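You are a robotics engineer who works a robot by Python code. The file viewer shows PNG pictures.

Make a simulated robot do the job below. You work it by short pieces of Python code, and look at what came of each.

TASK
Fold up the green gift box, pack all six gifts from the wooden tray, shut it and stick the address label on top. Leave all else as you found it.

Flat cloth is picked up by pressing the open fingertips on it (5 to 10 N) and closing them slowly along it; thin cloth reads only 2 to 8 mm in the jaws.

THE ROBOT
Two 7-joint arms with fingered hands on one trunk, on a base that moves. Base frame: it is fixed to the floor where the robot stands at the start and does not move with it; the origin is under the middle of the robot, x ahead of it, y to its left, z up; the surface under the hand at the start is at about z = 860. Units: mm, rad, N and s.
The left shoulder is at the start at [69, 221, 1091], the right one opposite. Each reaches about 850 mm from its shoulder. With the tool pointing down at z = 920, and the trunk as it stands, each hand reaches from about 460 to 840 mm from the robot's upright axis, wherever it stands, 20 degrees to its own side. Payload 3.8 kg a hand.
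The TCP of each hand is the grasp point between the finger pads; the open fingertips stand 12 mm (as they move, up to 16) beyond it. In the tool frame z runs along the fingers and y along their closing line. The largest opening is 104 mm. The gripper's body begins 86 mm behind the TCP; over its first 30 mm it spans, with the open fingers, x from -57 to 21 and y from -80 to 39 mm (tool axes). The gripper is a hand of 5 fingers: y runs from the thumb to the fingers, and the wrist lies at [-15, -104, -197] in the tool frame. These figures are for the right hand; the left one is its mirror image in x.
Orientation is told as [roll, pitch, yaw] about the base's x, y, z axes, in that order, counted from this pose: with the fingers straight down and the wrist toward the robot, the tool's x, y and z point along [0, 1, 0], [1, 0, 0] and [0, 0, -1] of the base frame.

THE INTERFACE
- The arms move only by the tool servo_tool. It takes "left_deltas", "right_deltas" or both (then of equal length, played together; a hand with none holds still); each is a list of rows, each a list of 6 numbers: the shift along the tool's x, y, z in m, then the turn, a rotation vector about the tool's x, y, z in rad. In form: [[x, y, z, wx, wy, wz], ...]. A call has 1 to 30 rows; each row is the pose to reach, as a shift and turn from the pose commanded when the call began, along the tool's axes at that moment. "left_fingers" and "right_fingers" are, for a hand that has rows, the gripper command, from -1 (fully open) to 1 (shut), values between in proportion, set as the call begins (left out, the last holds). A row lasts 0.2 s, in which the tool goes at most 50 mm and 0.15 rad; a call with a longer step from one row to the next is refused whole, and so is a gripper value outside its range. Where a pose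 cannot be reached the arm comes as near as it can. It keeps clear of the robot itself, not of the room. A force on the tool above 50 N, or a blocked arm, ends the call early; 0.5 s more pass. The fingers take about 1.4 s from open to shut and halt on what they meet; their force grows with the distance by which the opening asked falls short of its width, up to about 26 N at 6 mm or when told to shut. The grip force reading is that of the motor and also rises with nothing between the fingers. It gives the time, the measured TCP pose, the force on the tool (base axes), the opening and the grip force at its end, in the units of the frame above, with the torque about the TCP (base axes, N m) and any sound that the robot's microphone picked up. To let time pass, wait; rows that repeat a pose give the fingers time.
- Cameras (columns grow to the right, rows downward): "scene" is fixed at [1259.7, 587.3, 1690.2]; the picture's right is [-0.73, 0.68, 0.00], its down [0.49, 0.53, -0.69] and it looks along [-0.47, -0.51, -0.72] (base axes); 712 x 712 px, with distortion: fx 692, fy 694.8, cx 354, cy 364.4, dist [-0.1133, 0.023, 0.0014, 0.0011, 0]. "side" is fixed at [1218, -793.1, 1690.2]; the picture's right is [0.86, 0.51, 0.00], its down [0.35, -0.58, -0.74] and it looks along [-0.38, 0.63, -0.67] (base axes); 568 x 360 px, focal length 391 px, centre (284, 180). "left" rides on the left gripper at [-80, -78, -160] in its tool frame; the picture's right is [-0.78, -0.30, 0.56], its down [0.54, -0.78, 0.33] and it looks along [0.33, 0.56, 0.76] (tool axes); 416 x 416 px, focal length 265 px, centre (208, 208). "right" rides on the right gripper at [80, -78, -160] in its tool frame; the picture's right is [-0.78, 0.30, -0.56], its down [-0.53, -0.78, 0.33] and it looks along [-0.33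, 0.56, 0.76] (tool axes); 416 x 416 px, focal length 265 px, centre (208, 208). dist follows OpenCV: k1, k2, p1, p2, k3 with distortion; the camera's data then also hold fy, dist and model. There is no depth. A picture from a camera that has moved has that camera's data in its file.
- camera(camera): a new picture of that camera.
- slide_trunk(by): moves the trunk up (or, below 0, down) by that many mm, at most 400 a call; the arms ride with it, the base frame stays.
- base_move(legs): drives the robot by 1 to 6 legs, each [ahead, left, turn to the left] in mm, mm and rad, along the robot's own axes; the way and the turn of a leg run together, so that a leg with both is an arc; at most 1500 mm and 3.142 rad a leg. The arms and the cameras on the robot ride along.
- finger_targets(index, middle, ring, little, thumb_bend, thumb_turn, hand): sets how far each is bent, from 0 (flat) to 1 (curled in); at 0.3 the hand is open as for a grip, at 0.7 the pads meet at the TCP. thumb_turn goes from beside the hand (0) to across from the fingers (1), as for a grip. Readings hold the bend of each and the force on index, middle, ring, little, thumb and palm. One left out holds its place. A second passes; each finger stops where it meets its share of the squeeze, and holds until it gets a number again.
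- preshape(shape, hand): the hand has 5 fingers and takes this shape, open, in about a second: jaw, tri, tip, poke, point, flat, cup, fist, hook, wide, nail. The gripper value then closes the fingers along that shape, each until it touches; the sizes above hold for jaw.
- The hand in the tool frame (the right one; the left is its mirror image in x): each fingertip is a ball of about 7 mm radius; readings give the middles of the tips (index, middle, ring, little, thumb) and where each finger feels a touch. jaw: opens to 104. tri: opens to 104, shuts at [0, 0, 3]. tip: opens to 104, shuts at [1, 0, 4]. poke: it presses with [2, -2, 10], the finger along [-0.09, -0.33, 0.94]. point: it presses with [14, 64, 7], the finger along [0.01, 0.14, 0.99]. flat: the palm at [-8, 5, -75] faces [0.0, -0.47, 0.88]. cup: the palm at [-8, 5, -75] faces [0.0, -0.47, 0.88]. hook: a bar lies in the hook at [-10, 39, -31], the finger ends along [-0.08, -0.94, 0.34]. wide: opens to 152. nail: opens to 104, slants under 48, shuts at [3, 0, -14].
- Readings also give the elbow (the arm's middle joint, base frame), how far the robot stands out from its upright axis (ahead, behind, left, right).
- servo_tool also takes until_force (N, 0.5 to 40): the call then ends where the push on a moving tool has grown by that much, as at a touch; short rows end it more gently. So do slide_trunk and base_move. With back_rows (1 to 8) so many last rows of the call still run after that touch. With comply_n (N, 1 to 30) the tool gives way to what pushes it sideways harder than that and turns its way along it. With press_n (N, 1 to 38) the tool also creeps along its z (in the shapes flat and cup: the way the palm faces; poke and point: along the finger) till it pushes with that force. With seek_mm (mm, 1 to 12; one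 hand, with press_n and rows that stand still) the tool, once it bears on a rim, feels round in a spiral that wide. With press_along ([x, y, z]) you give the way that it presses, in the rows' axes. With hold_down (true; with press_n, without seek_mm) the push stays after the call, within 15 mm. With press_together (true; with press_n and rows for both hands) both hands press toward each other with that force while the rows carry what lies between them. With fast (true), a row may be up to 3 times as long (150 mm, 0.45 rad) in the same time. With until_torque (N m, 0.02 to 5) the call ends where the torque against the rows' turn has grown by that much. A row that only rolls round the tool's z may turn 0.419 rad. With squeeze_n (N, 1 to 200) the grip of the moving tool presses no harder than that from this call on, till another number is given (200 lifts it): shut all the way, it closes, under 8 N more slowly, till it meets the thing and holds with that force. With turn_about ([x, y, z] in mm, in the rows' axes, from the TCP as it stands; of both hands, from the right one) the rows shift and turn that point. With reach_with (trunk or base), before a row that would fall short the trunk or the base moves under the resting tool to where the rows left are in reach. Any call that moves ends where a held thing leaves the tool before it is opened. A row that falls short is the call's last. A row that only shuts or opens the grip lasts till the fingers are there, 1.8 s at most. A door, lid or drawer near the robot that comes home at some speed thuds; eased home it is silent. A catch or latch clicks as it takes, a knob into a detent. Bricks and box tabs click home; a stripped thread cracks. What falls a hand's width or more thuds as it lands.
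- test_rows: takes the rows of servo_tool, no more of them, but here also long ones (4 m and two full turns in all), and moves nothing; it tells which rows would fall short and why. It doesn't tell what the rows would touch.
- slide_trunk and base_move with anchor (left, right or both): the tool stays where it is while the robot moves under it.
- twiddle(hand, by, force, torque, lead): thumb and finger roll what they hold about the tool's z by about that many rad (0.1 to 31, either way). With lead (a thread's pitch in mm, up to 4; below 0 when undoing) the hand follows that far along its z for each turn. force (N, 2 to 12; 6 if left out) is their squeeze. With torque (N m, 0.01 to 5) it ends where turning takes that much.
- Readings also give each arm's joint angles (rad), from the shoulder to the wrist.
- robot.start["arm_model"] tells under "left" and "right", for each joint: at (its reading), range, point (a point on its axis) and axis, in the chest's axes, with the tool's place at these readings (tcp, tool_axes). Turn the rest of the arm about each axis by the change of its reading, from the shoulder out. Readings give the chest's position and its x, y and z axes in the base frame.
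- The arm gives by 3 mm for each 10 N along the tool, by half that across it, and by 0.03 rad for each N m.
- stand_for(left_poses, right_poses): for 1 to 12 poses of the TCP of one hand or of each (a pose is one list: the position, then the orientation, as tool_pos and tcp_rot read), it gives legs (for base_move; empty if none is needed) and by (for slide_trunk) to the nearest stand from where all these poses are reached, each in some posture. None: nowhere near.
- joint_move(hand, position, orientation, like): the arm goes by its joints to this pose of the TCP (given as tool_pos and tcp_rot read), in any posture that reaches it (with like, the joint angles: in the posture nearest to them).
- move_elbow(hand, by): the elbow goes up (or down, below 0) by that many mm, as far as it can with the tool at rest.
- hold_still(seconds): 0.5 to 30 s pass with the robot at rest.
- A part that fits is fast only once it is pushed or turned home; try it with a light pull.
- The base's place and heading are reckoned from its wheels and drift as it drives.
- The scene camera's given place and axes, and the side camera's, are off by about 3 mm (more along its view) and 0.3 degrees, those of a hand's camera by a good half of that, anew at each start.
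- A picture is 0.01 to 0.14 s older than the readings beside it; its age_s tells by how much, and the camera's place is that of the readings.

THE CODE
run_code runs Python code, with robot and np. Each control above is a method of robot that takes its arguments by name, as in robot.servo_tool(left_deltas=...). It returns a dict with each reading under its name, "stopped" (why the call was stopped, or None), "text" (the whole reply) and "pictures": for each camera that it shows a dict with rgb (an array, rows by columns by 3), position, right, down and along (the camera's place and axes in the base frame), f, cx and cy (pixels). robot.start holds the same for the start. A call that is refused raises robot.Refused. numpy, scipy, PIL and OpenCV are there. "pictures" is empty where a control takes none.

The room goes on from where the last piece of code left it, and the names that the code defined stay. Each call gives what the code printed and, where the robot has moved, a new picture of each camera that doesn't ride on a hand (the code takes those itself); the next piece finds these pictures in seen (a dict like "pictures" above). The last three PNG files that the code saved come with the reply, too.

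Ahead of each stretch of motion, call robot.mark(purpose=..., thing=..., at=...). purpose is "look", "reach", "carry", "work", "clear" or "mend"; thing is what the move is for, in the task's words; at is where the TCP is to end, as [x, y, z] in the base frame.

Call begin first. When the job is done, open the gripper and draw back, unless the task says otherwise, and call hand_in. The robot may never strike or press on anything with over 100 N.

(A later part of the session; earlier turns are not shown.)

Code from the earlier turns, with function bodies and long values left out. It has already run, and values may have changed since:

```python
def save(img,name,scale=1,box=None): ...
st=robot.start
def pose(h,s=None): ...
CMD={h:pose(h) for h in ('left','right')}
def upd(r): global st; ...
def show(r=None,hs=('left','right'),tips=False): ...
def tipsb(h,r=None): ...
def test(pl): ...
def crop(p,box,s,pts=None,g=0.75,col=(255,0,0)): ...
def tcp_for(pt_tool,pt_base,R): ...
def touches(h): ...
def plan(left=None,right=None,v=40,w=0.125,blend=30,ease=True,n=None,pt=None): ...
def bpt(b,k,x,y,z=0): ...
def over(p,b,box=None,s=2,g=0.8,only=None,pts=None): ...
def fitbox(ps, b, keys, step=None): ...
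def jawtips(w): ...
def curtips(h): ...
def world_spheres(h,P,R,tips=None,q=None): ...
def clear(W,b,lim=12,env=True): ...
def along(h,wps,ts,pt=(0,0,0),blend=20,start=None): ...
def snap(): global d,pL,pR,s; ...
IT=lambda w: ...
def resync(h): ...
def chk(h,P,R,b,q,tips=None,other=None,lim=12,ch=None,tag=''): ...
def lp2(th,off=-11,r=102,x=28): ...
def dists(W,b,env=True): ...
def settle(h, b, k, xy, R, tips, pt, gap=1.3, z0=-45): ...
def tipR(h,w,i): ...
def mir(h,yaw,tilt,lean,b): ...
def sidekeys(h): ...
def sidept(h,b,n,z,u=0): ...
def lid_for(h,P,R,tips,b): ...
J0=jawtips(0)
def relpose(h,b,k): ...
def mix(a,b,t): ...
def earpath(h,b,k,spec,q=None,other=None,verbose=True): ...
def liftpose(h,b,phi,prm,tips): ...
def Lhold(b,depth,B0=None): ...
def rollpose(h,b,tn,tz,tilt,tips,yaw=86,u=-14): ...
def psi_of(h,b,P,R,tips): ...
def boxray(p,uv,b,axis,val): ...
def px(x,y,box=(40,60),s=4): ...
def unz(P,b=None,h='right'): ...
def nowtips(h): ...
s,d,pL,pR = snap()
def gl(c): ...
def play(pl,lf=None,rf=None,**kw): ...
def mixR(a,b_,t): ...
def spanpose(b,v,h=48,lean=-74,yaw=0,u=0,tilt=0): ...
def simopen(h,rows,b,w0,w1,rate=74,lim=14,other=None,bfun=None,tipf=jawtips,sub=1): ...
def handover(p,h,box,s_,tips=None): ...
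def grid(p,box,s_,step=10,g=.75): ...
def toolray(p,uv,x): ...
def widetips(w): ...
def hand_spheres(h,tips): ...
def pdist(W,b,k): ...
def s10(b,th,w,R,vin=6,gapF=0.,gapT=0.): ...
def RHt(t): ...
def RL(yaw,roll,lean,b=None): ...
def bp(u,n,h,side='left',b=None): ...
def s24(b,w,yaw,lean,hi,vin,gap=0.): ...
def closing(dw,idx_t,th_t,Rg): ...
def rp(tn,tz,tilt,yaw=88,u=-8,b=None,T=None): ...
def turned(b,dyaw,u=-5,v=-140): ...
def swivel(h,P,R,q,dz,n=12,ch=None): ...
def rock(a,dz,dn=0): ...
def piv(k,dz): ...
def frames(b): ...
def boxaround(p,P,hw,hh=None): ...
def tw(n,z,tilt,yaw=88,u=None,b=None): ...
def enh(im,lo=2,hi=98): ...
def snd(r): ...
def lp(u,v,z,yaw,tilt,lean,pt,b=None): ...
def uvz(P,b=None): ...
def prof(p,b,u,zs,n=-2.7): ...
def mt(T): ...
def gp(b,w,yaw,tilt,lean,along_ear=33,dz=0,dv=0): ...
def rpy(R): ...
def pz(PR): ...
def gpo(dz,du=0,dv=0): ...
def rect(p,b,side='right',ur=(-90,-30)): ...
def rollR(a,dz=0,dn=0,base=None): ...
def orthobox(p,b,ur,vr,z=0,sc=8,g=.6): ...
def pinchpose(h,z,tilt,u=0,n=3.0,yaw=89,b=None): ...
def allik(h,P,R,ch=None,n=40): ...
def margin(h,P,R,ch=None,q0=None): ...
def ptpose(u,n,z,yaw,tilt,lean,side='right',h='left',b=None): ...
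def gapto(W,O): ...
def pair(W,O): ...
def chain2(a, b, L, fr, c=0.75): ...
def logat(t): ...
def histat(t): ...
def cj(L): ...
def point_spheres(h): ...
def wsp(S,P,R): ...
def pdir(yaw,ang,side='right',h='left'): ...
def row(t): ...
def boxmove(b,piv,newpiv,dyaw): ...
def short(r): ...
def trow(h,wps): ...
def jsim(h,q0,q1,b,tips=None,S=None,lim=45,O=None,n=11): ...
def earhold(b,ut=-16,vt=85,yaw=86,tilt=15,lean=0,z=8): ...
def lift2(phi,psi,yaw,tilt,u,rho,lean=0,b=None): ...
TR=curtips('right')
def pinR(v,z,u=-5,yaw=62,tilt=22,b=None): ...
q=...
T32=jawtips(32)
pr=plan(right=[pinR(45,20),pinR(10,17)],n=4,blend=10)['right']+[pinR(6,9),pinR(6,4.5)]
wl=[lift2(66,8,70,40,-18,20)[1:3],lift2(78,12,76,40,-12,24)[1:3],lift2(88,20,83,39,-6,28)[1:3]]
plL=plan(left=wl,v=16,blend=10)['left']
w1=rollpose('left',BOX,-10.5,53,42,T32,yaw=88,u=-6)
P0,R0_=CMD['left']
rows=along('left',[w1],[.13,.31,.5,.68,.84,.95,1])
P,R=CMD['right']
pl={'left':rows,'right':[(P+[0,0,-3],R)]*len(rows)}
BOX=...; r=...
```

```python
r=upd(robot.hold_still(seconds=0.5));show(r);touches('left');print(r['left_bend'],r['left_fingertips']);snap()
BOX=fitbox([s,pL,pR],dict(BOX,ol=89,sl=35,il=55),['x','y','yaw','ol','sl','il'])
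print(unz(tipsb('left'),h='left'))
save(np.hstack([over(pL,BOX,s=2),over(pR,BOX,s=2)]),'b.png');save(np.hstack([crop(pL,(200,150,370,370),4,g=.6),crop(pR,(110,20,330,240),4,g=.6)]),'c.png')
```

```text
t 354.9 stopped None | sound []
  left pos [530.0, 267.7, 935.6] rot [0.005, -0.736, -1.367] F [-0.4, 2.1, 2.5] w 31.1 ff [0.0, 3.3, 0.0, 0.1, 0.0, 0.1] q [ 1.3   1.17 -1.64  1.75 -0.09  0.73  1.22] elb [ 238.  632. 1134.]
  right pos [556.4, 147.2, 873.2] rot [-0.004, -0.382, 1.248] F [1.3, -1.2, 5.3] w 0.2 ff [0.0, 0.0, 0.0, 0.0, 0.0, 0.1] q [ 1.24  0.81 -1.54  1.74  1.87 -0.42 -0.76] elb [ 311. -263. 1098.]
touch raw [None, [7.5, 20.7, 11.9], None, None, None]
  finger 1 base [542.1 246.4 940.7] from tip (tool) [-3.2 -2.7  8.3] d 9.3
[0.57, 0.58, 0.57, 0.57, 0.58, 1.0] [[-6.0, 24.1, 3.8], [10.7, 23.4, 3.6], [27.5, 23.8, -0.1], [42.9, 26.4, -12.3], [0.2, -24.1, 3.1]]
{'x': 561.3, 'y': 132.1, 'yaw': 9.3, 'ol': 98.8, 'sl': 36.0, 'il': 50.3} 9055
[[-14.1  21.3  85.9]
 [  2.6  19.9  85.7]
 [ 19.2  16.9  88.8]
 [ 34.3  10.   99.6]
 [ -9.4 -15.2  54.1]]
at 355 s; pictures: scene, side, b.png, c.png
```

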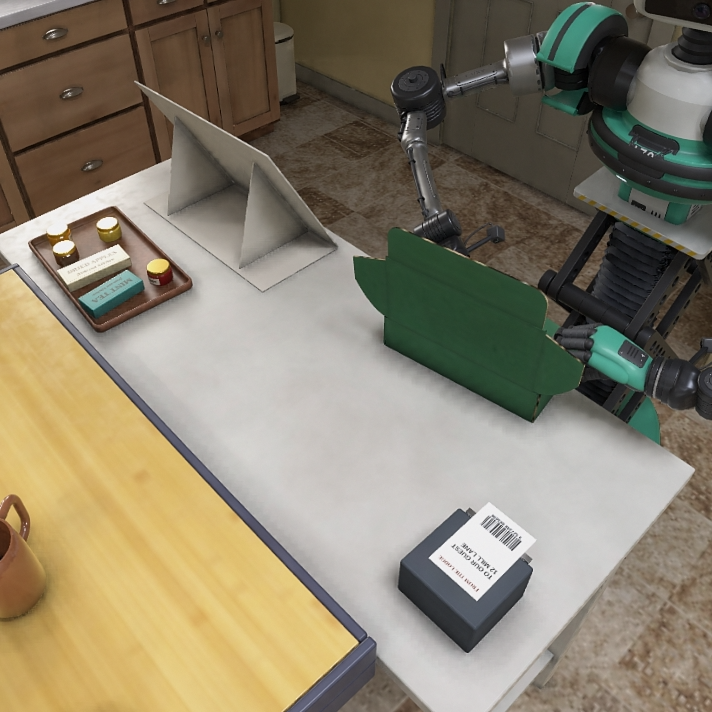

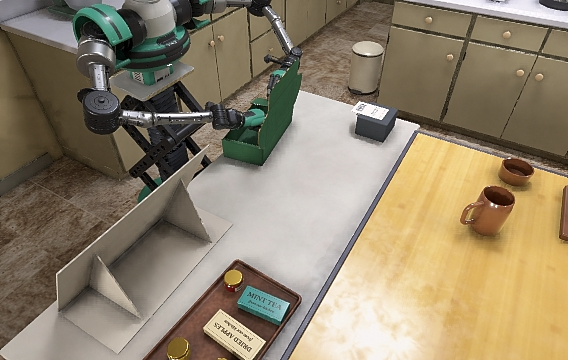

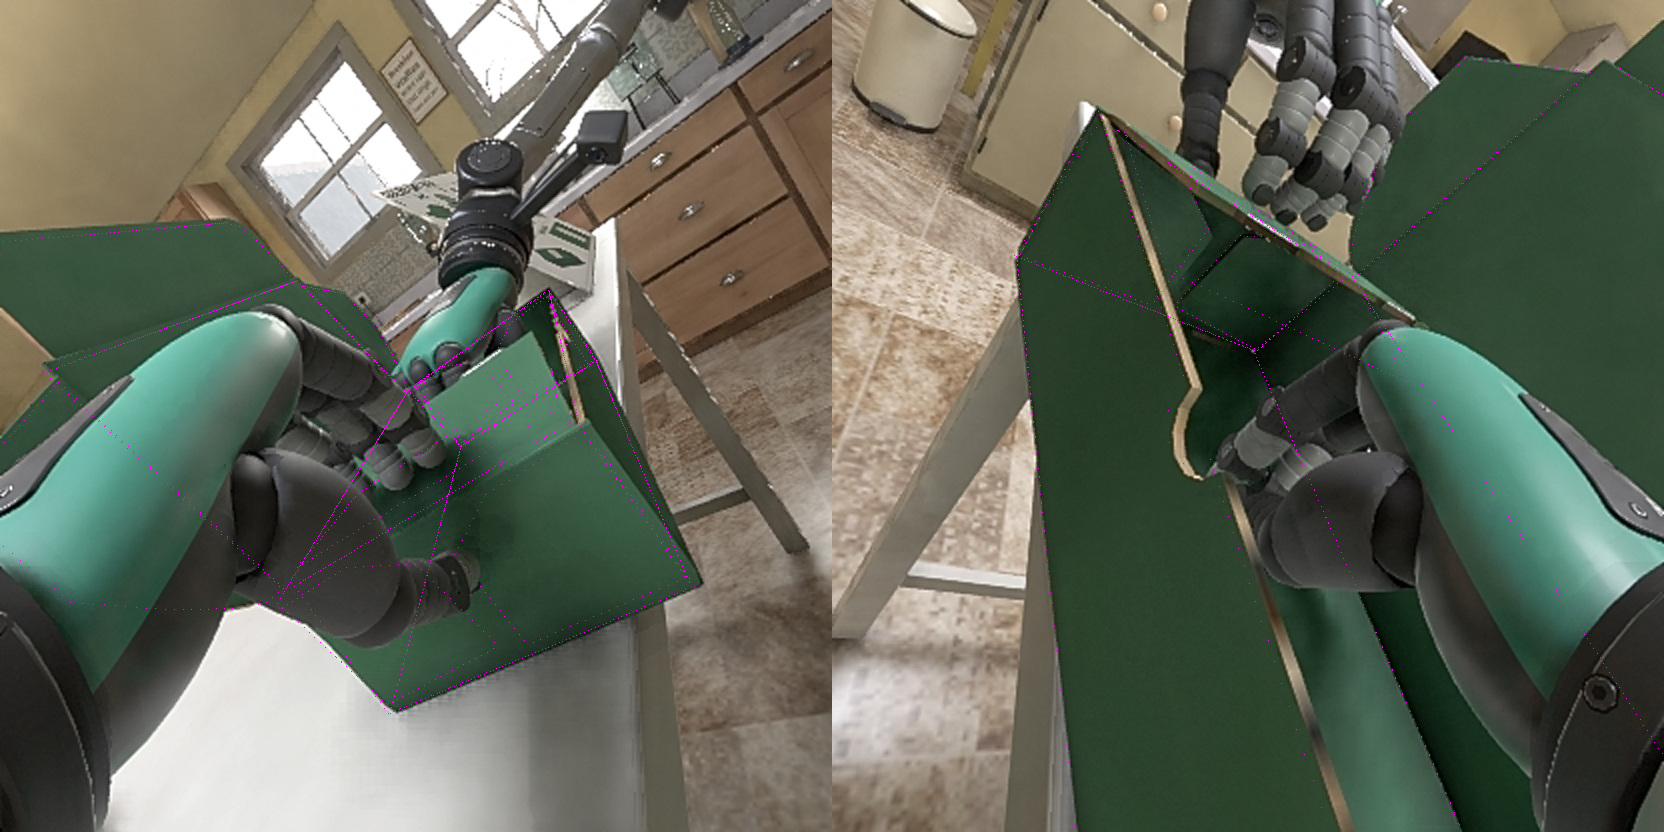

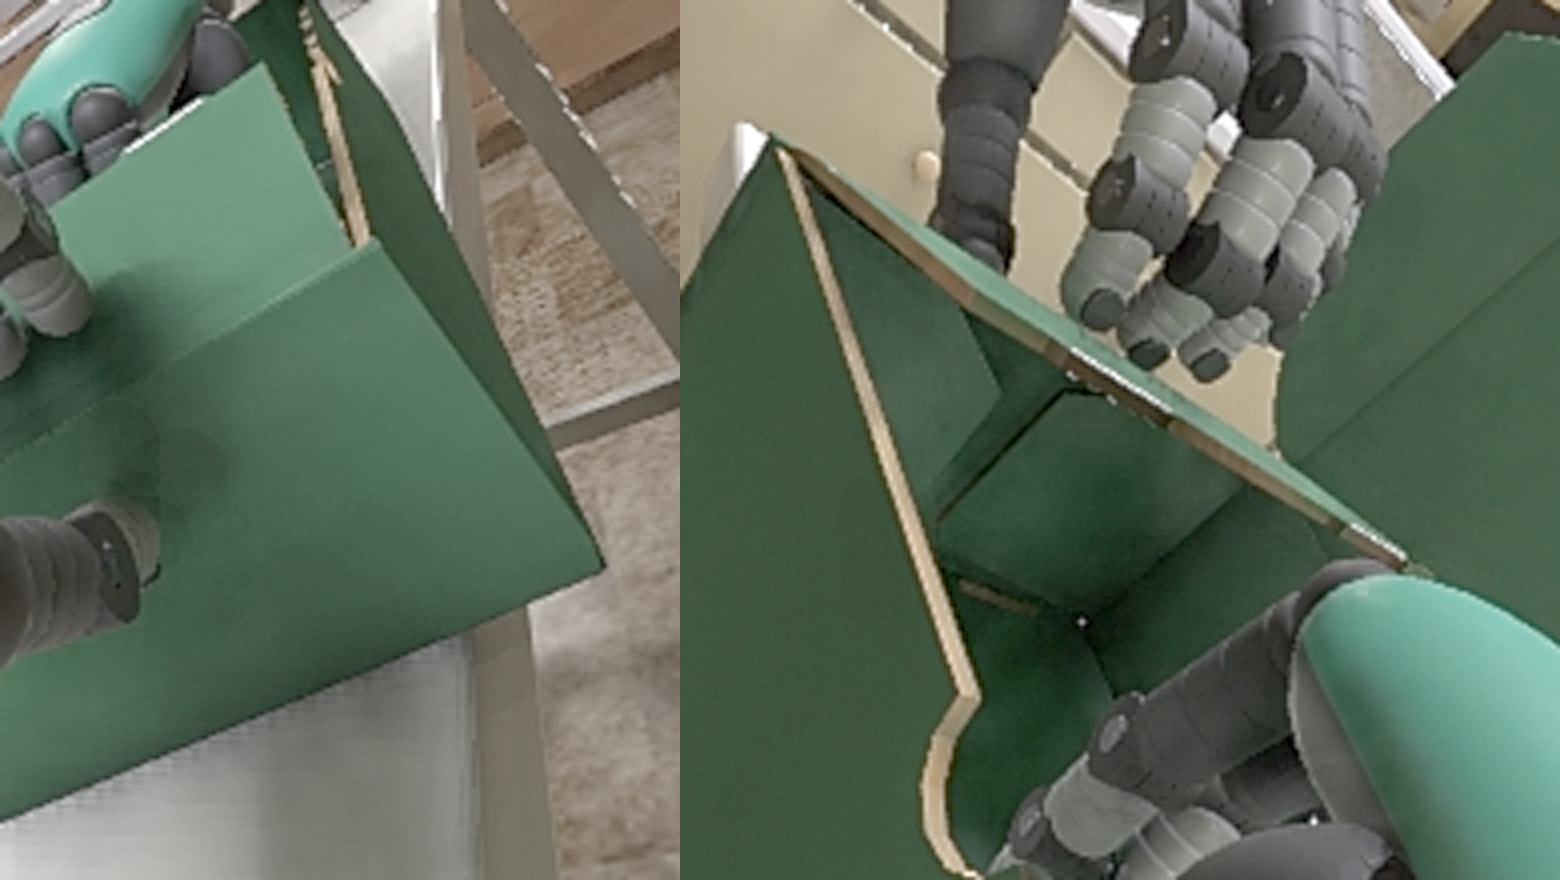

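```python
BOX.update(x=561.0,y=132.3,yaw=9.4,ol=90)
TL=curtips('left');print(resync('left'))
wl=[rollpose('left',BOX,tn,tz,tilt,TL,yaw=88.5,u=u) for tn,tz,tilt,u in[(-9.5,53,38,-7),(-8.5,50,28,-6),(-8,44,15,-4),(-8,37,5,-3)]]
pl=plan(left=wl,v=14,w=.085,blend=8);print(len(pl['left']))
OR=world_spheres('right',*pose('right'))
for P,R in pl['left']:
    bb,psi,nm,c_=psi_of('left',BOX,P,R,TL);print(psi,nm,c_,unz(TL*[-1,1,1]@R.T+P,h='left')[[1,4]].tolist(),clear(world_spheres('left',P,R,TL),bb,10),'|',clear(OR,bb,10)[-30:],pair(world_spheres('left',P,R,TL),OR))
r=test(pl)
if 'every row' in r['text']:
    robot.mark(purpose='work',thing='green gift box, left inner wall',at=wl[-1][0].round().tolist())
    r=play(pl);show(r);touches('left');print(r['left_bend'],unz(tipsb('left'),h='left'));snap()
    bb=dict(BOX,sl=50,il=100)
    save(np.hstack([over(pL,bb,s=2),over(pR,bb,s=2)]),'b.png');save(np.hstack([crop(pL,(190,130,390,350),4,g=.6),crop(pR,(110,20,330,240),4,g=.6)]),'c.png')
```

```text
[ 1.3  0.6 -1.6]
10
100 mid [ 17.  -4. -11.] [[4.5, 23.6, 83.0], [-7.3, -12.6, 52.7]] mid-il:1 idx-il:2 thumb-ol:3 ring-il:4 thumb-fl:4 | e:5 ring-table:6 thumb-table:8 []
106 mid [ 21.  -5. -11.] [[4.7, 28.8, 80.3], [-6.8, -9.4, 52.5]] thumb-ol:0 thumb-fl:1 mid-il:2 idx-il:3 ring-il:5 | e:5 ring-table:6 thumb-table:8 []
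114 mid [ 23.  -5. -11.] [[5.2, 31.3, 75.8], [-6.4, -9.0, 51.1]] thumb-ol:-1 thumb-fl:1 mid-il:2 idx-il:3 ring-il:4 | e:5 ring-table:6 thumb-table:8 []
120 mid [ 25.  -6. -11.] [[5.7, 33.6, 71.2], [-5.9, -8.5, 49.7]] thumb-ol:-1 thumb-fl:0 idx-il:2 mid-il:2 ring-il:4 thumb-bl:10 | e:5 ring-table:6 thumb-table:8 []
128 mid [ 28.  -6. -11.] [[6.4, 35.2, 65.7], [-5.2, -8.4, 47.6]] thumb-ol:-1 thumb-fl:0 mid-il:2 idx-il:3 ring-il:4 thumb-bl:9 | e:5 ring-table:6 thumb-table:8 []
134 mid [ 31.  -7. -11.] [[7.1, 36.7, 60.1], [-4.5, -8.2, 45.5]] thumb-ol:-1 thumb-fl:0 mid-il:2 idx-il:3 ring-il:4 thumb-bl:8 | e:5 ring-table:6 thumb-table:8 []
140 mid [ 35.  -8. -12.] [[7.8, 37.9, 54.3], [-3.9, -8.0, 43.3]] thumb-ol:-2 thumb-fl:0 mid-il:2 idx-il:3 ring-il:4 thumb-bl:7 | e:5 ring-table:6 thumb-table:8 []
144 mid [ 40.  -8. -11.] [[8.3, 38.6, 47.5], [-3.5, -8.1, 40.1]] thumb-ol:-2 thumb-fl:0 mid-il:1 idx-il:2 ring-il:3 thumb-bl:7 | e:5 ring-table:6 thumb-table:8 []
148 mid [ 43.  -9. -11.] [[8.6, 38.9, 42.7], [-3.1, -8.0, 37.9]] thumb-ol:-2 thumb-fl:0 mid-il:2 idx-il:3 ring-il:4 thumb-bl:6 | e:5 ring-table:6 thumb-table:8 []
150 mid [ 44.  -9. -12.] [[8.7, 39.1, 40.6], [-3.0, -8.0, 37.0]] thumb-ol:-2 thumb-fl:0 mid-il:3 idx-il:4 ring-il:4 thumb-bl:6 | e:5 ring-table:6 thumb-table:8 []
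10 rows: every row is in reach
left fingertips at the last pose, as now bent (base frame): [[536.0, 230.0, 903.0], [553.0, 233.0, 903.0], [570.0, 236.0, 907.0], [585.0, 237.0, 919.0], [533.0, 277.0, 900.0]]
t 357.5 stopped None | sound []
  left pos [537.9, 253.7, 907.1] rot [0.0, -0.086, -1.383] F [1.0, 0.8, 2.7] w 34.8 ff [0.7, 0.9, 1.0, 0.0, 3.1, 0.0] q [ 1.91  0.89 -2.14  1.8  -0.87  0.6   2.18] elb [ 311.  583. 1220.]
  right pos [556.3, 147.2, 873.2] rot [-0.005, -0.383, 1.249] F [0.9, -1.5, 5.0] w 0.2 ff [0.1, 0.0, 0.1, 0.0, 0.1, 0.0] q [ 1.24  0.81 -1.54  1.74  1.87 -0.42 -0.76] elb [ 311. -263. 1098.]
touch raw [[-6.2, 18.1, 7.5], [12.7, 17.9, 7.4], [28.0, 16.1, 3.8], None, [0.3, -17.2, 2.6]]
  finger 0 base [535.3 234.2 901.2] from tip (tool) [ 0.  -4.3  3.1] d 5.3
  finger 1 base [553.8 237.9 901.3] from tip (tool) [ 0.8 -5.6  4. ] d 6.9
  finger 2 base [568.5 242.8 904.7] from tip (tool) [ 0.4 -5.4  3.4] d 6.4
  finger 4 base [535.  270.4 903. ] from tip (tool) [0.9 5.2 0.4] d 5.3
[0.58, 0.58, 0.6, 0.6, 0.56, 1.0] [[-8.6 38.8 41.6]
 [ 9.5 39.4 42.7]
 [25.1 36.8 45.5]
 [39.3 35.6 57.9]
 [-4.1 -6.2 40. ]]
at 358 s; pictures: scene, side, b.png, c.png
```

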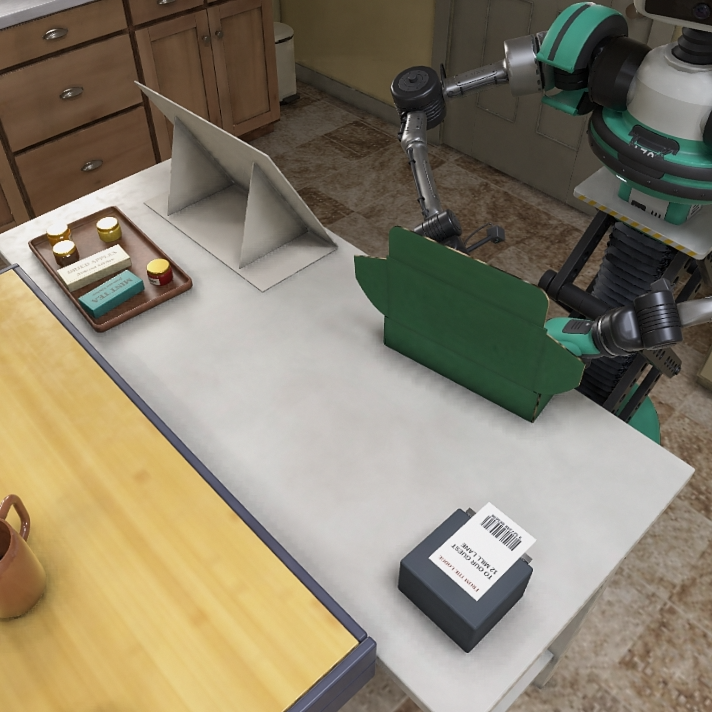

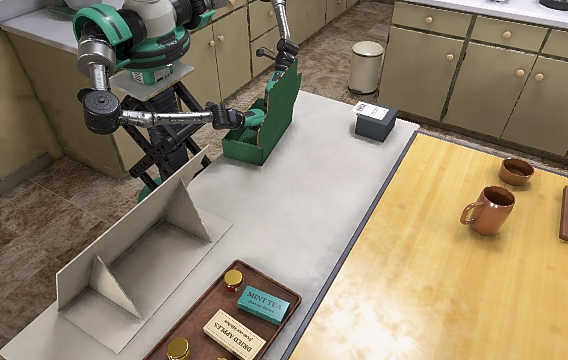

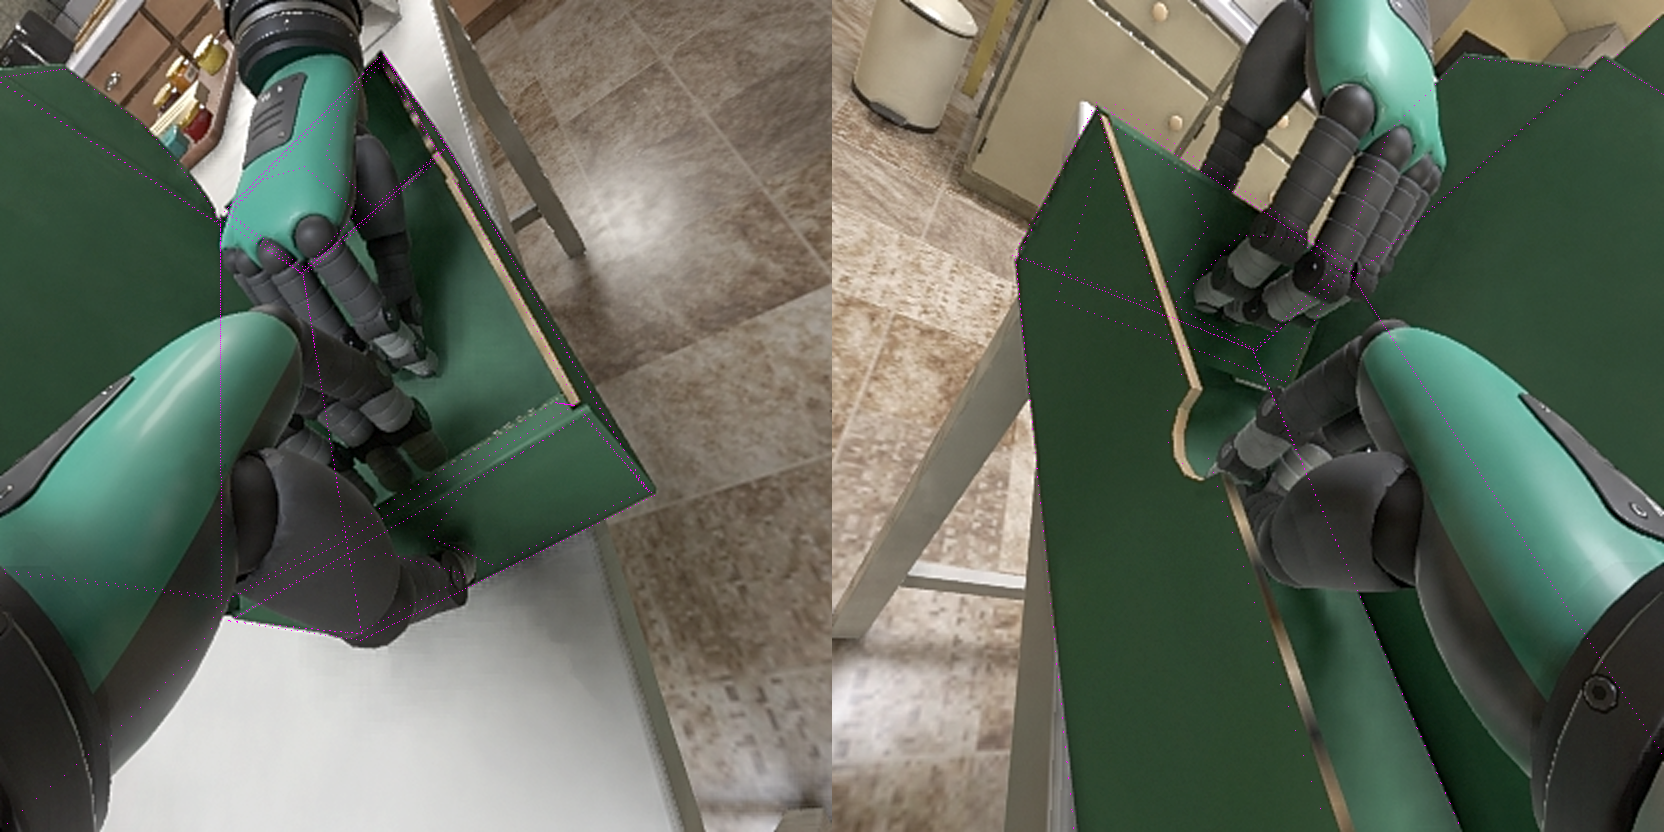

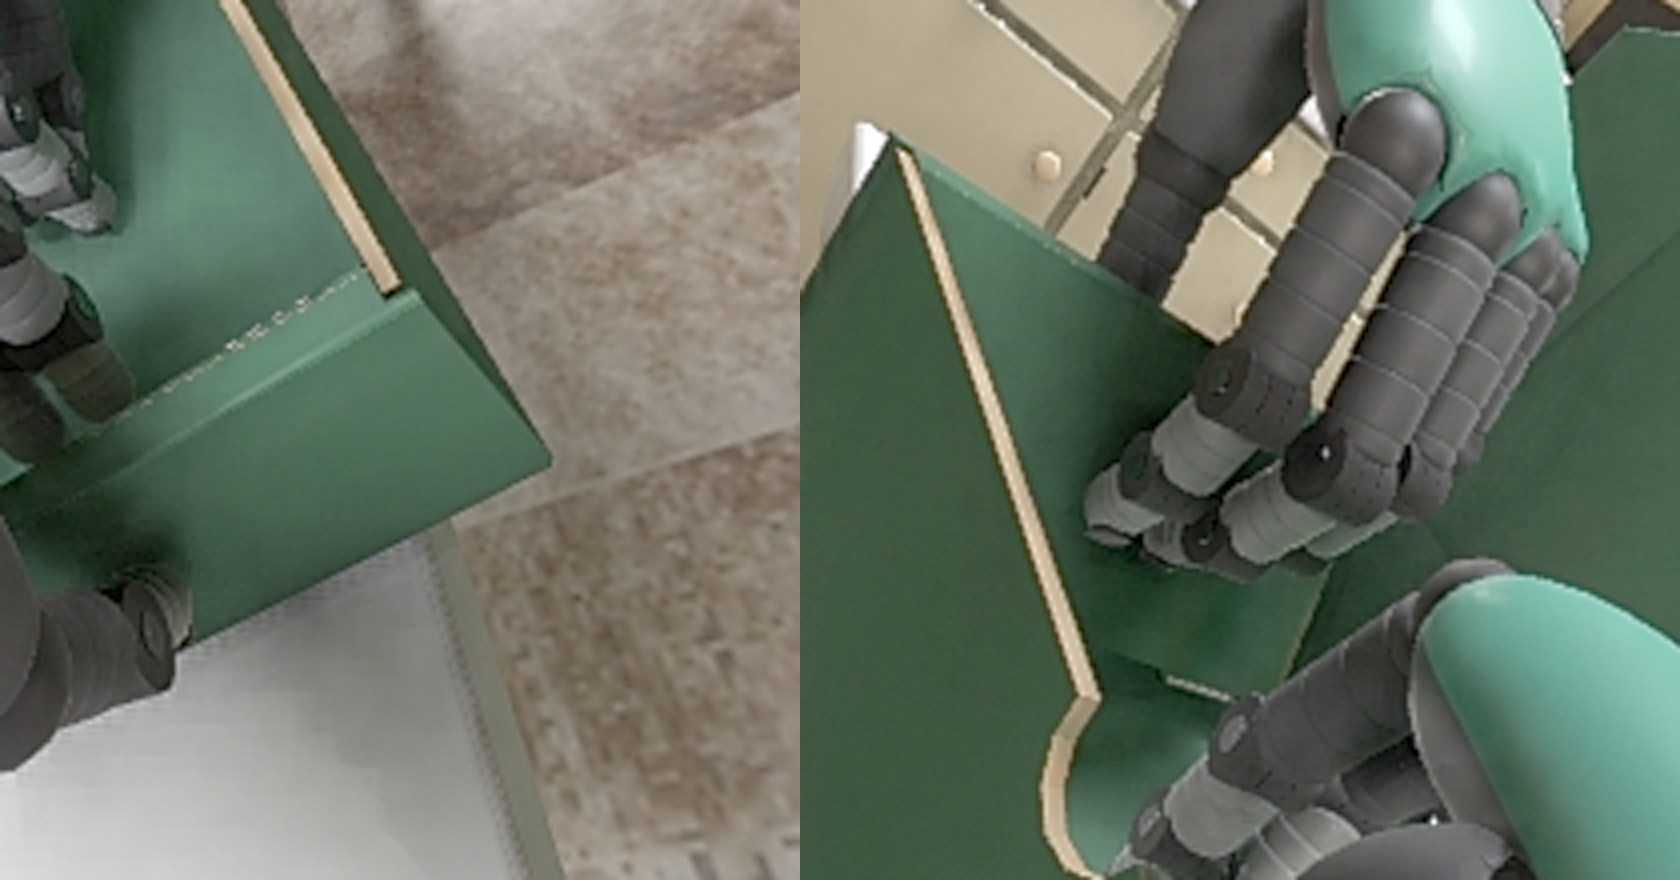

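```python
print(unz(pose('left')[0],h='left'),unz(CMD['left'][0],h='left'))
def tl(n,z,tilt,u=-2.5,yaw=89): return (sidept('left',BOX,n,z,u),mir('left',yaw,tilt,0,BOX))
rows=[tl(10.5,39,2),tl(6,36,-1),tl(3,34,-3),tl(2,33,-4),tl(2,33,-4)]
robot.mark(purpose='work',thing='green gift box, left inner wall',at=rows[-1][0].round().tolist())
r=play({'left':rows},lf=1,squeeze_n=26);show(r);touches('left');print(r['left_bend'],unz(tipsb('left'),h='left'));snap()
bb=dict(BOX,sl=70,il=110)
save(np.hstack([over(pL,bb,s=2),over(pR,bb,s=2)]),'b.png');save(np.hstack([crop(pL,(190,130,390,350),4,g=.6),crop(pR,(110,20,330,240),4,g=.6)]),'c.png')
```

```text
[[-3.  16.  44.1]] [[-2.6 15.7 42.2]]
t 359.6 stopped None | sound []
  left pos [536.3, 264.8, 900.6] rot [0.001, 0.062, -1.394] F [-0.5, -4.3, 8.9] w 21.2 ff [11.2, 7.5, 1.5, 0.0, 14.8, 0.0] q [ 1.98  0.82 -2.2   1.79 -0.98  0.67  2.33] elb [ 322.  569. 1238.]
  right pos [555.4, 147.6, 872.9] rot [-0.005, -0.383, 1.249] F [1.9, 0.1, 5.6] w 0.2 ff [0.0, 0.0, 0.0, 0.0, 0.0, 0.0] q [ 1.24  0.81 -1.54  1.74  1.87 -0.42 -0.76] elb [ 310. -262. 1097.]
touch raw [[-5.1, 11.9, 4.5], [12.1, 13.3, 5.8], [26.5, 10.4, 1.2], None, [-0.5, -7.1, 1.6]]
  finger 0 base [533.3 252.5 895.4] from tip (tool) [-0.5 -3.3  1.7] d 3.7
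  finger 1 base [550.5 254.2 894. ] from tip (tool) [ 0.8 -3.7  3.1] d 4.9
  finger 2 base [564.2 259.3 898.8] from tip (tool) [-1.1 -5.8  1.5] d 6.1
  finger 4 base [534.5 271.8 899.4] from tip (tool) [0.3 6.  0.1] d 6.0
[0.64, 0.63, 0.64, 0.66, 0.63, 1.0] [[-7.1 19.8 33.9]
 [ 8.8 21.4 33.9]
 [25.1 20.6 36.9]
 [39.9 19.9 49. ]
 [-3.7 -8.4 36.9]]
at 360 s; pictures: scene, side, b.png, c.png
```

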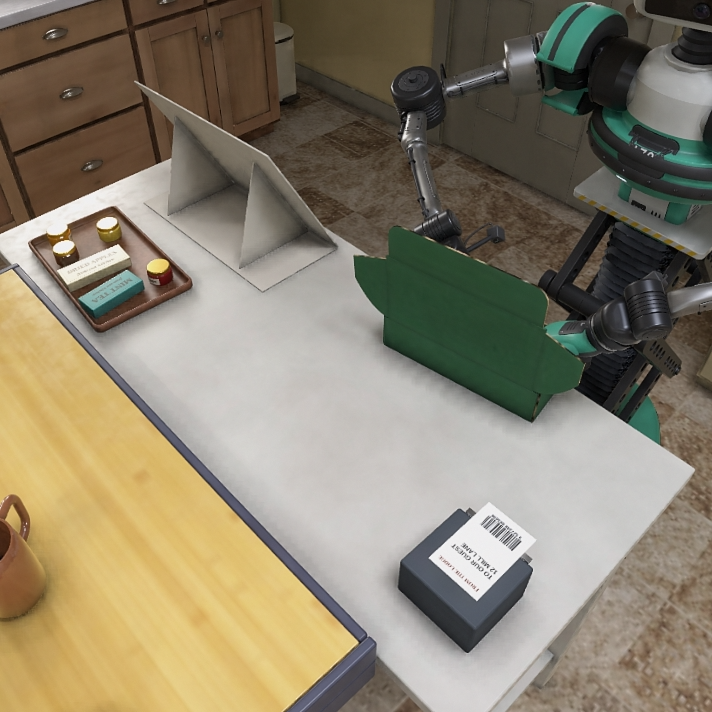

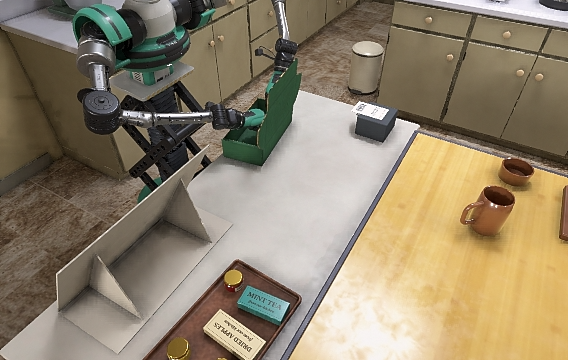

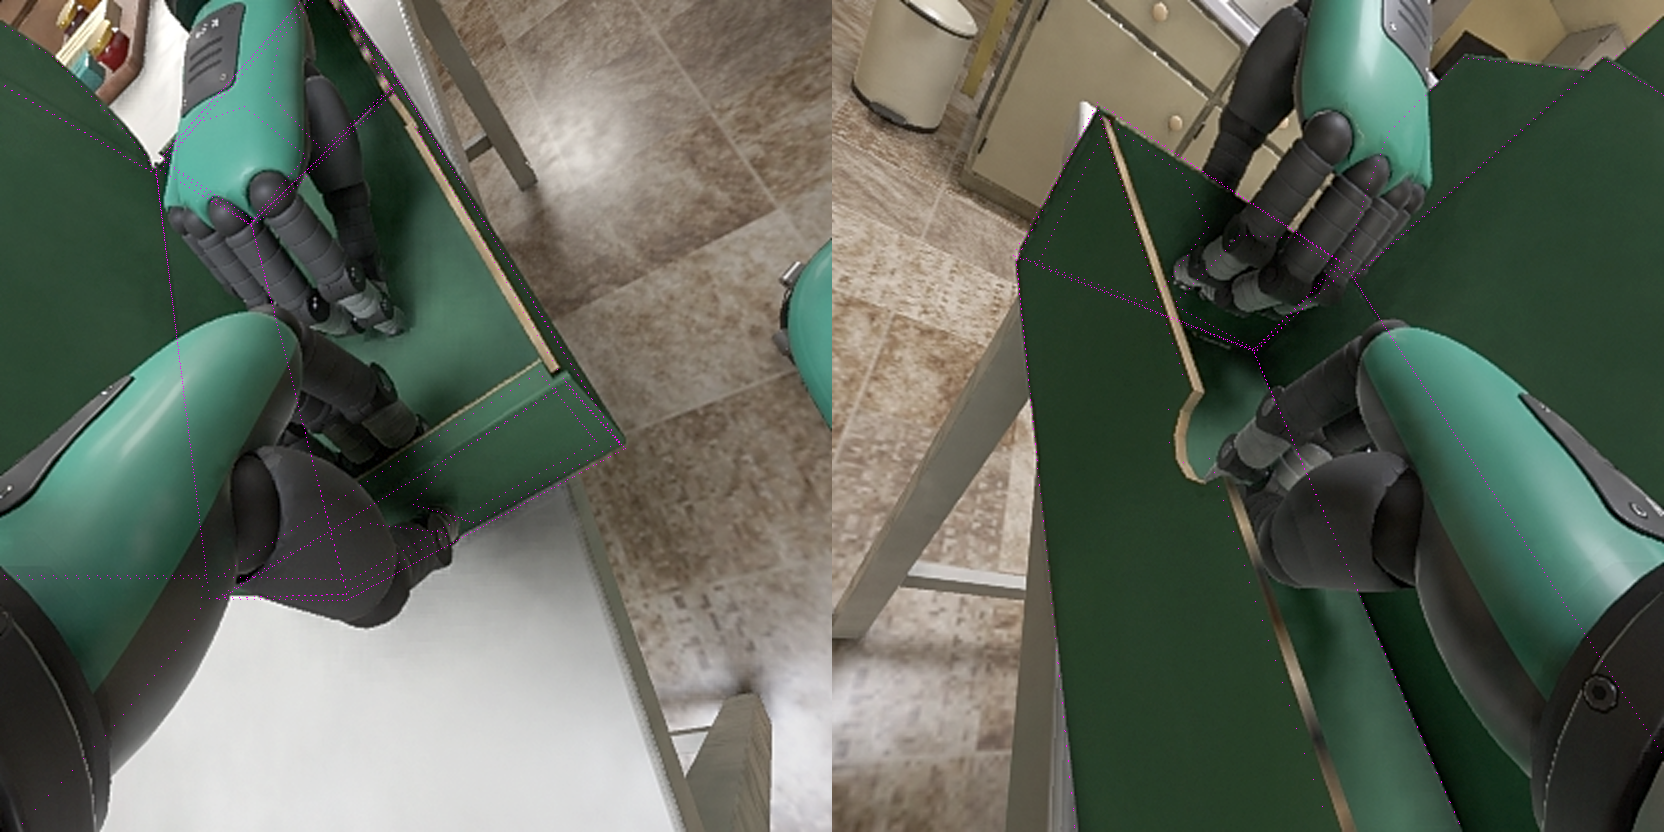

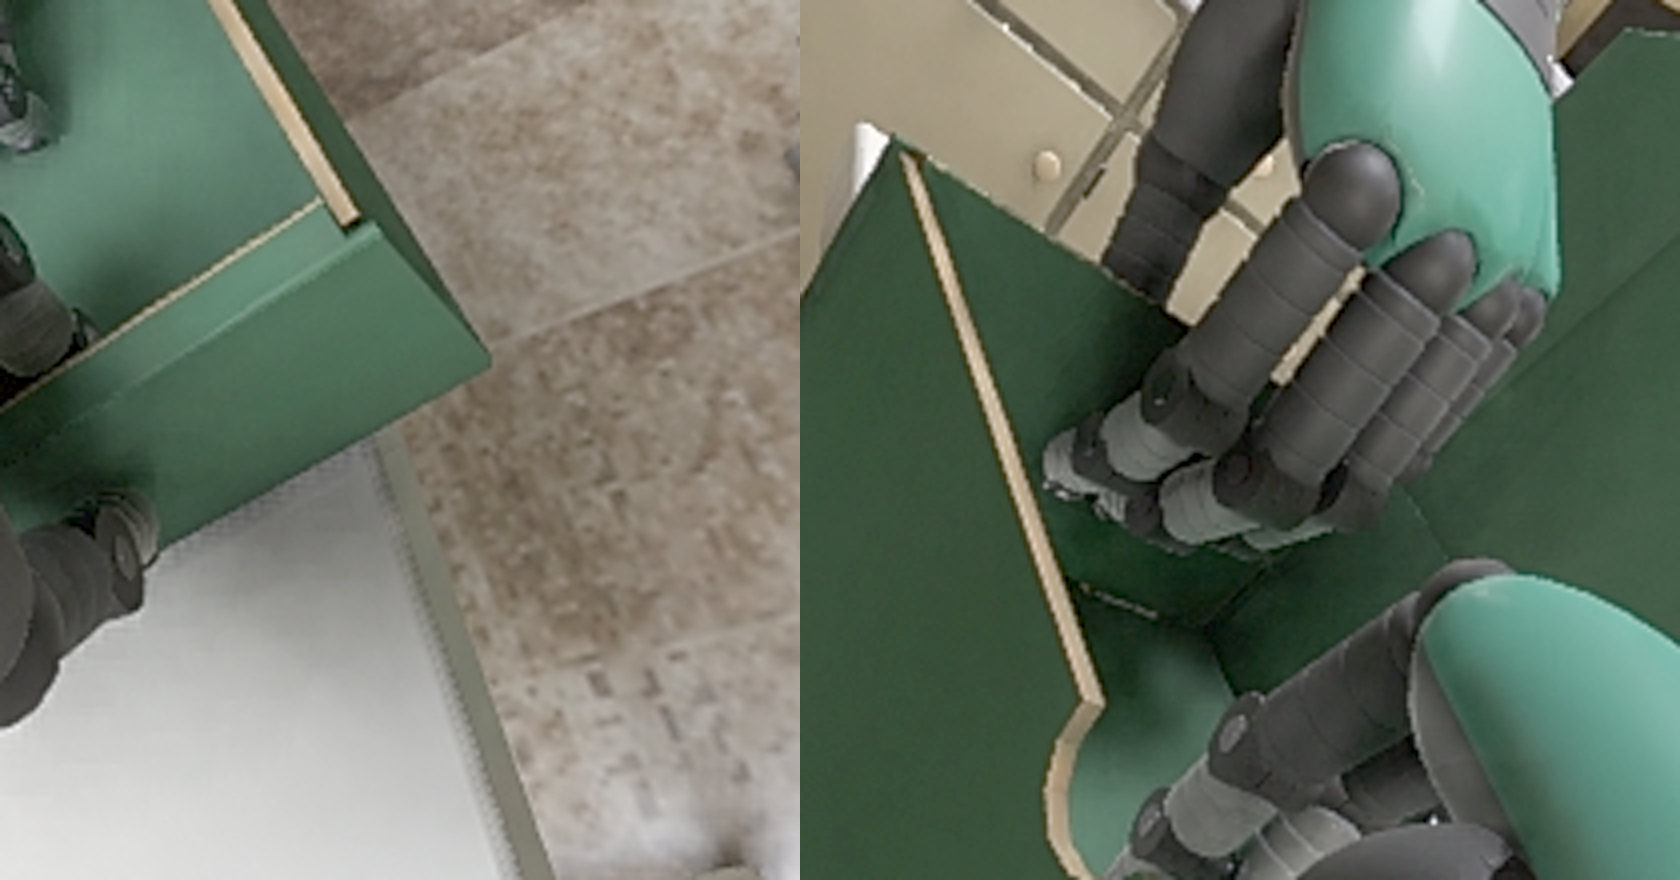

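```python
r=robot.test_rows(left_deltas=[[0]*6]);T=np.array(eval(r['text'].split('(base frame):')[1].strip().split('\n')[0]));print(unz(T,h='left'))
snap()
pts=[sidept('left',BOX,n,0,u) for n in(0,6,12,18,24) for u in(25,50,63)]
save(np.hstack([crop(pR,(165,120,245,200),10,g=.45),crop(pR,(165,120,245,200),10,pts=np.array(pts),g=.45)]),'c.png')
pts=[sidept('left',BOX,n,z,-66) for n,z in((-2.5,71),(0,73.5),(7,73.5),(7,77),(2,80))]
save(np.hstack([crop(pL,(240,160,320,240),10,g=.6),crop(pL,(240,160,320,240),10,pts=np.array(pts),g=.6)]),'b.png')
```

```text
[[-7.4 12.9 30. ]
 [ 8.7 13.5 30. ]
 [24.6 15.2 33. ]
 [39.8 15.6 44. ]
 [-4.5 -4.9 34. ]]
at 360 s; pictures: scene, side, c.png, b.png
```

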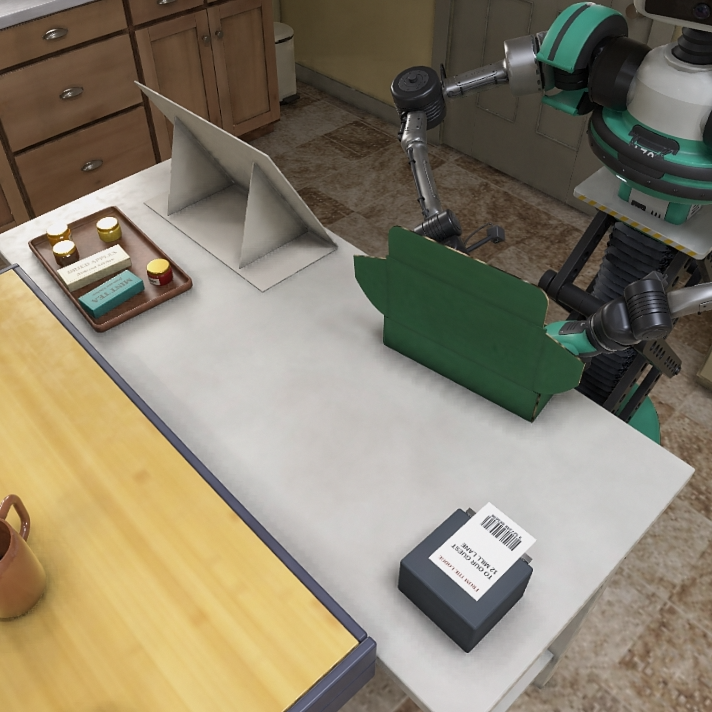

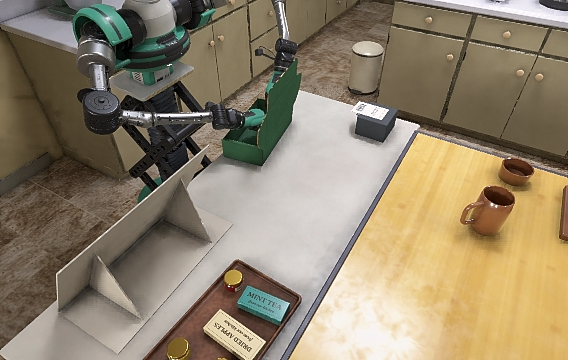

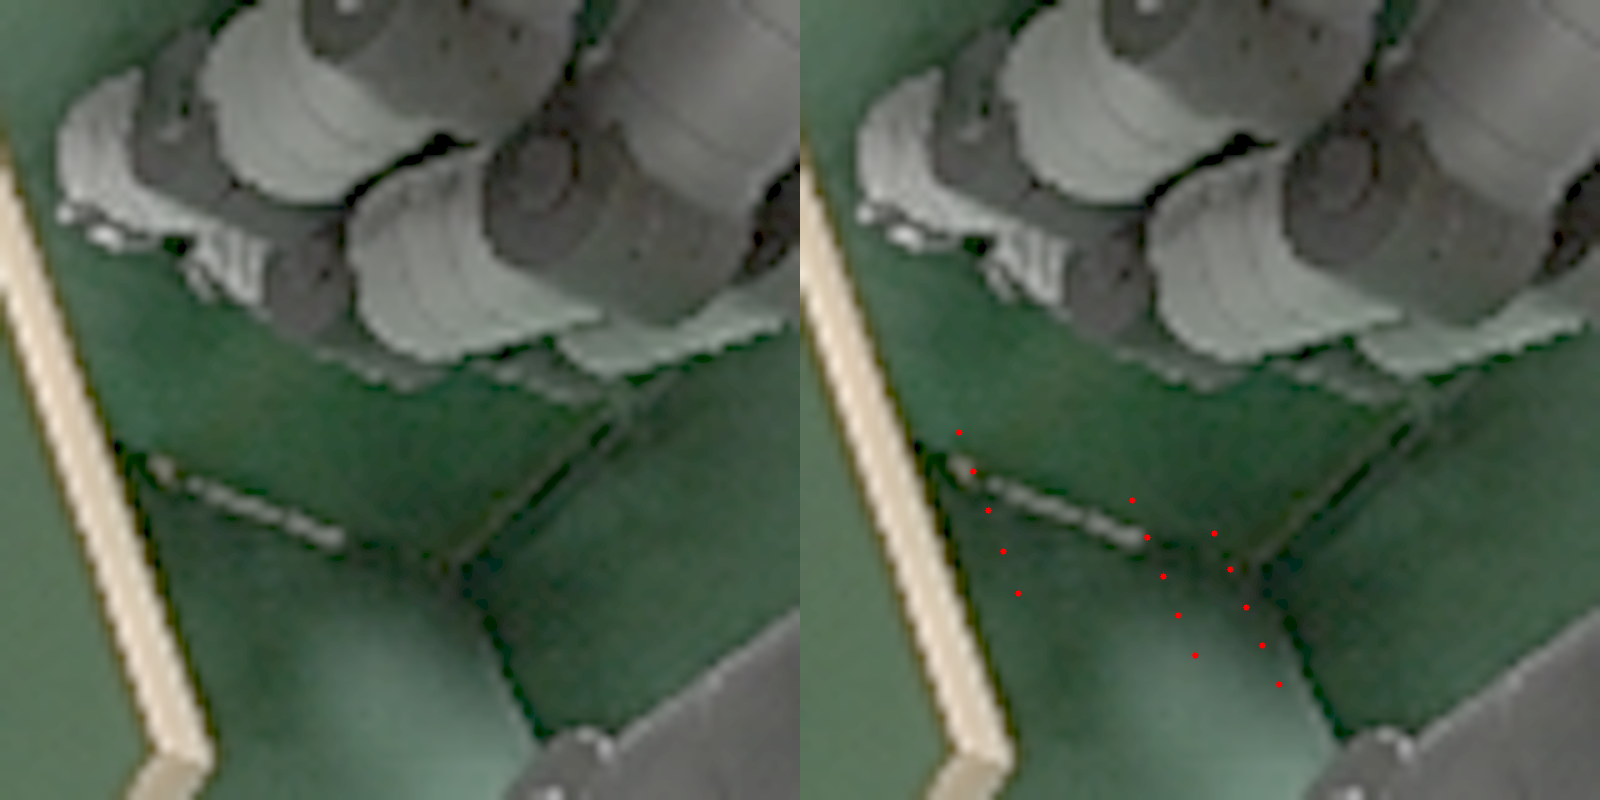

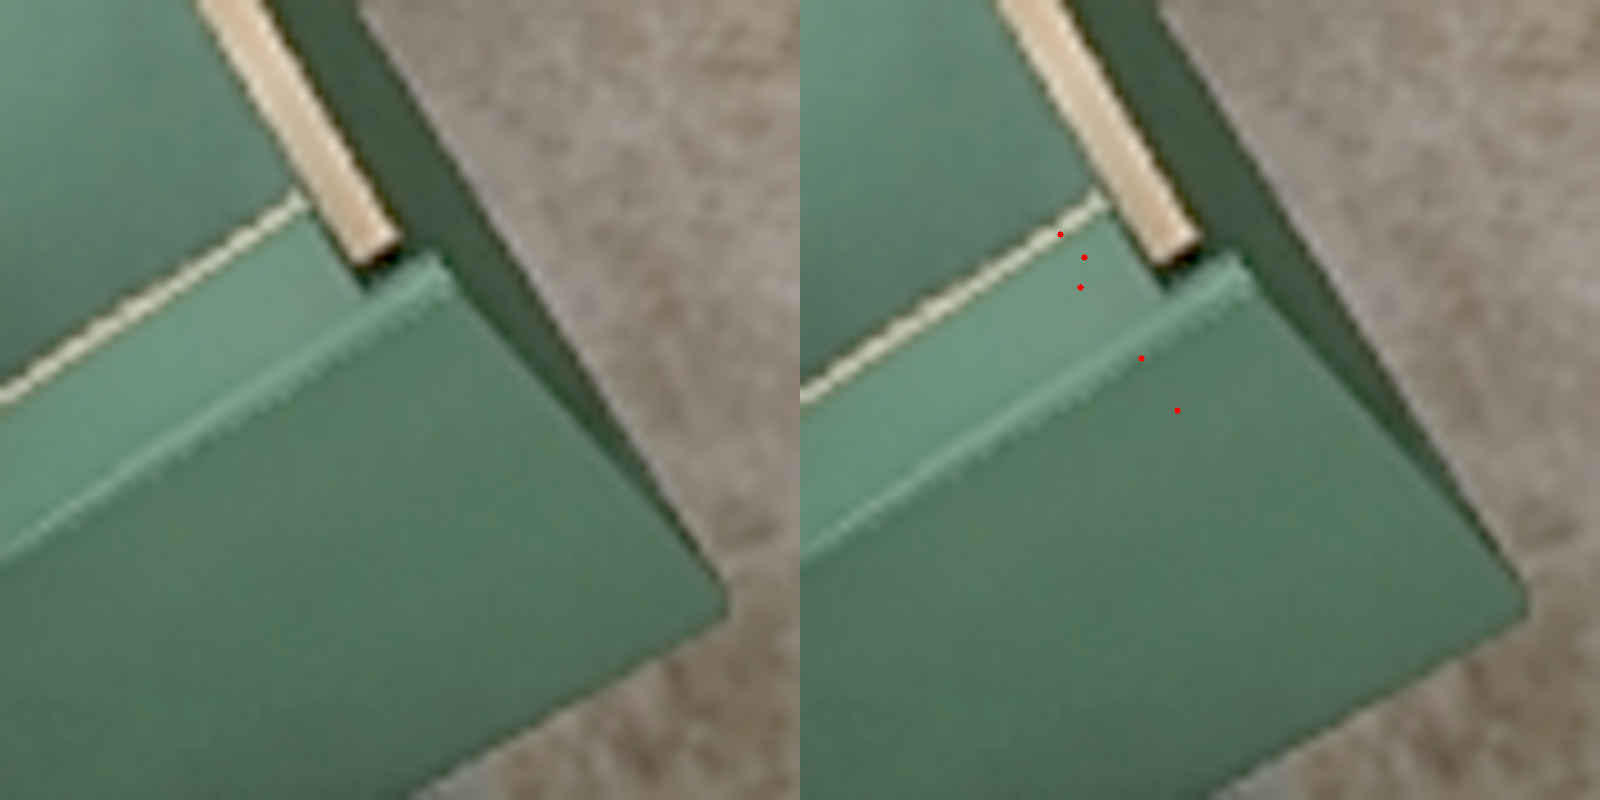

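```python
P,R=CMD['right']
pl=plan(right=[(P+[0,0,35],R),(P+[-25,5,100],mir('right',45,14,0,BOX))],blend=20)
OL=world_spheres('left',*pose('left'));print([(clear(world_spheres('right',*p),dict(BOX,sl=70,il=110),15),round(gapto(world_spheres('right',*p),OL))) for p in pl['right']])
robot.mark(purpose='reach',thing='green gift box, top of left side wall',at=pl['right'][-1][0].round().tolist())
r=play(pl);show(r);print(r['left_bend'],unz(tipsb('left'),h='left'));snap()
BOX.update(sl=70,il=110);BOX=fitbox([s,d,pL,pR],BOX,['x','y','yaw','f','b','lid'])
save(np.hstack([over(pL,BOX,s=2),over(pR,BOX,s=2)]),'b.png');save(np.hstack([crop(pL,(190,130,390,350),4,g=.6),crop(pR,(60,80,280,300),4,g=.5)]),'c.png')
```

```text
[('idx-base:12 mid-base:14 ring-base:14 idx-table:15', 38), ('', 40), ('', 42), ('', 42), ('', 43), ('', 42)]
t 362.1 stopped None | sound []
  left pos [534.5, 266.1, 900.2] rot [-0.002, 0.067, -1.391] F [-1.2, -0.4, 9.1] w 12.6 ff [12.2, 6.6, 1.6, 0.2, 19.9, 0.0] q [ 1.98  0.82 -2.2   1.79 -0.99  0.68  2.34] elb [ 322.  569. 1238.]
  right pos [530.5, 153.8, 971.7] rot [0.0, -0.249, 0.942] F [0.1, -0.6, -0.1] w 0.2 ff [0.1, 0.0, 0.1, 0.0, 0.1, 0.0] q [ 1.58  0.87 -1.64  2.09  1.08 -0.64  0.48] elb [ 320. -276. 1167.]
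[0.7, 0.68, 0.68, 0.68, 0.65, 1.0] [[-8.9 13.2 34.8]
 [ 6.6 13.9 34. ]
 [23.1 14.3 37.8]
 [38.9 14.2 48.1]
 [-4.2 -4.8 38.5]]
{'x': 560.1, 'y': 130.2, 'yaw': 9.6, 'f': 93.4, 'b': 85.2, 'lid': -1.3} 7003
at 362 s; pictures: scene, side, b.png, c.png
```

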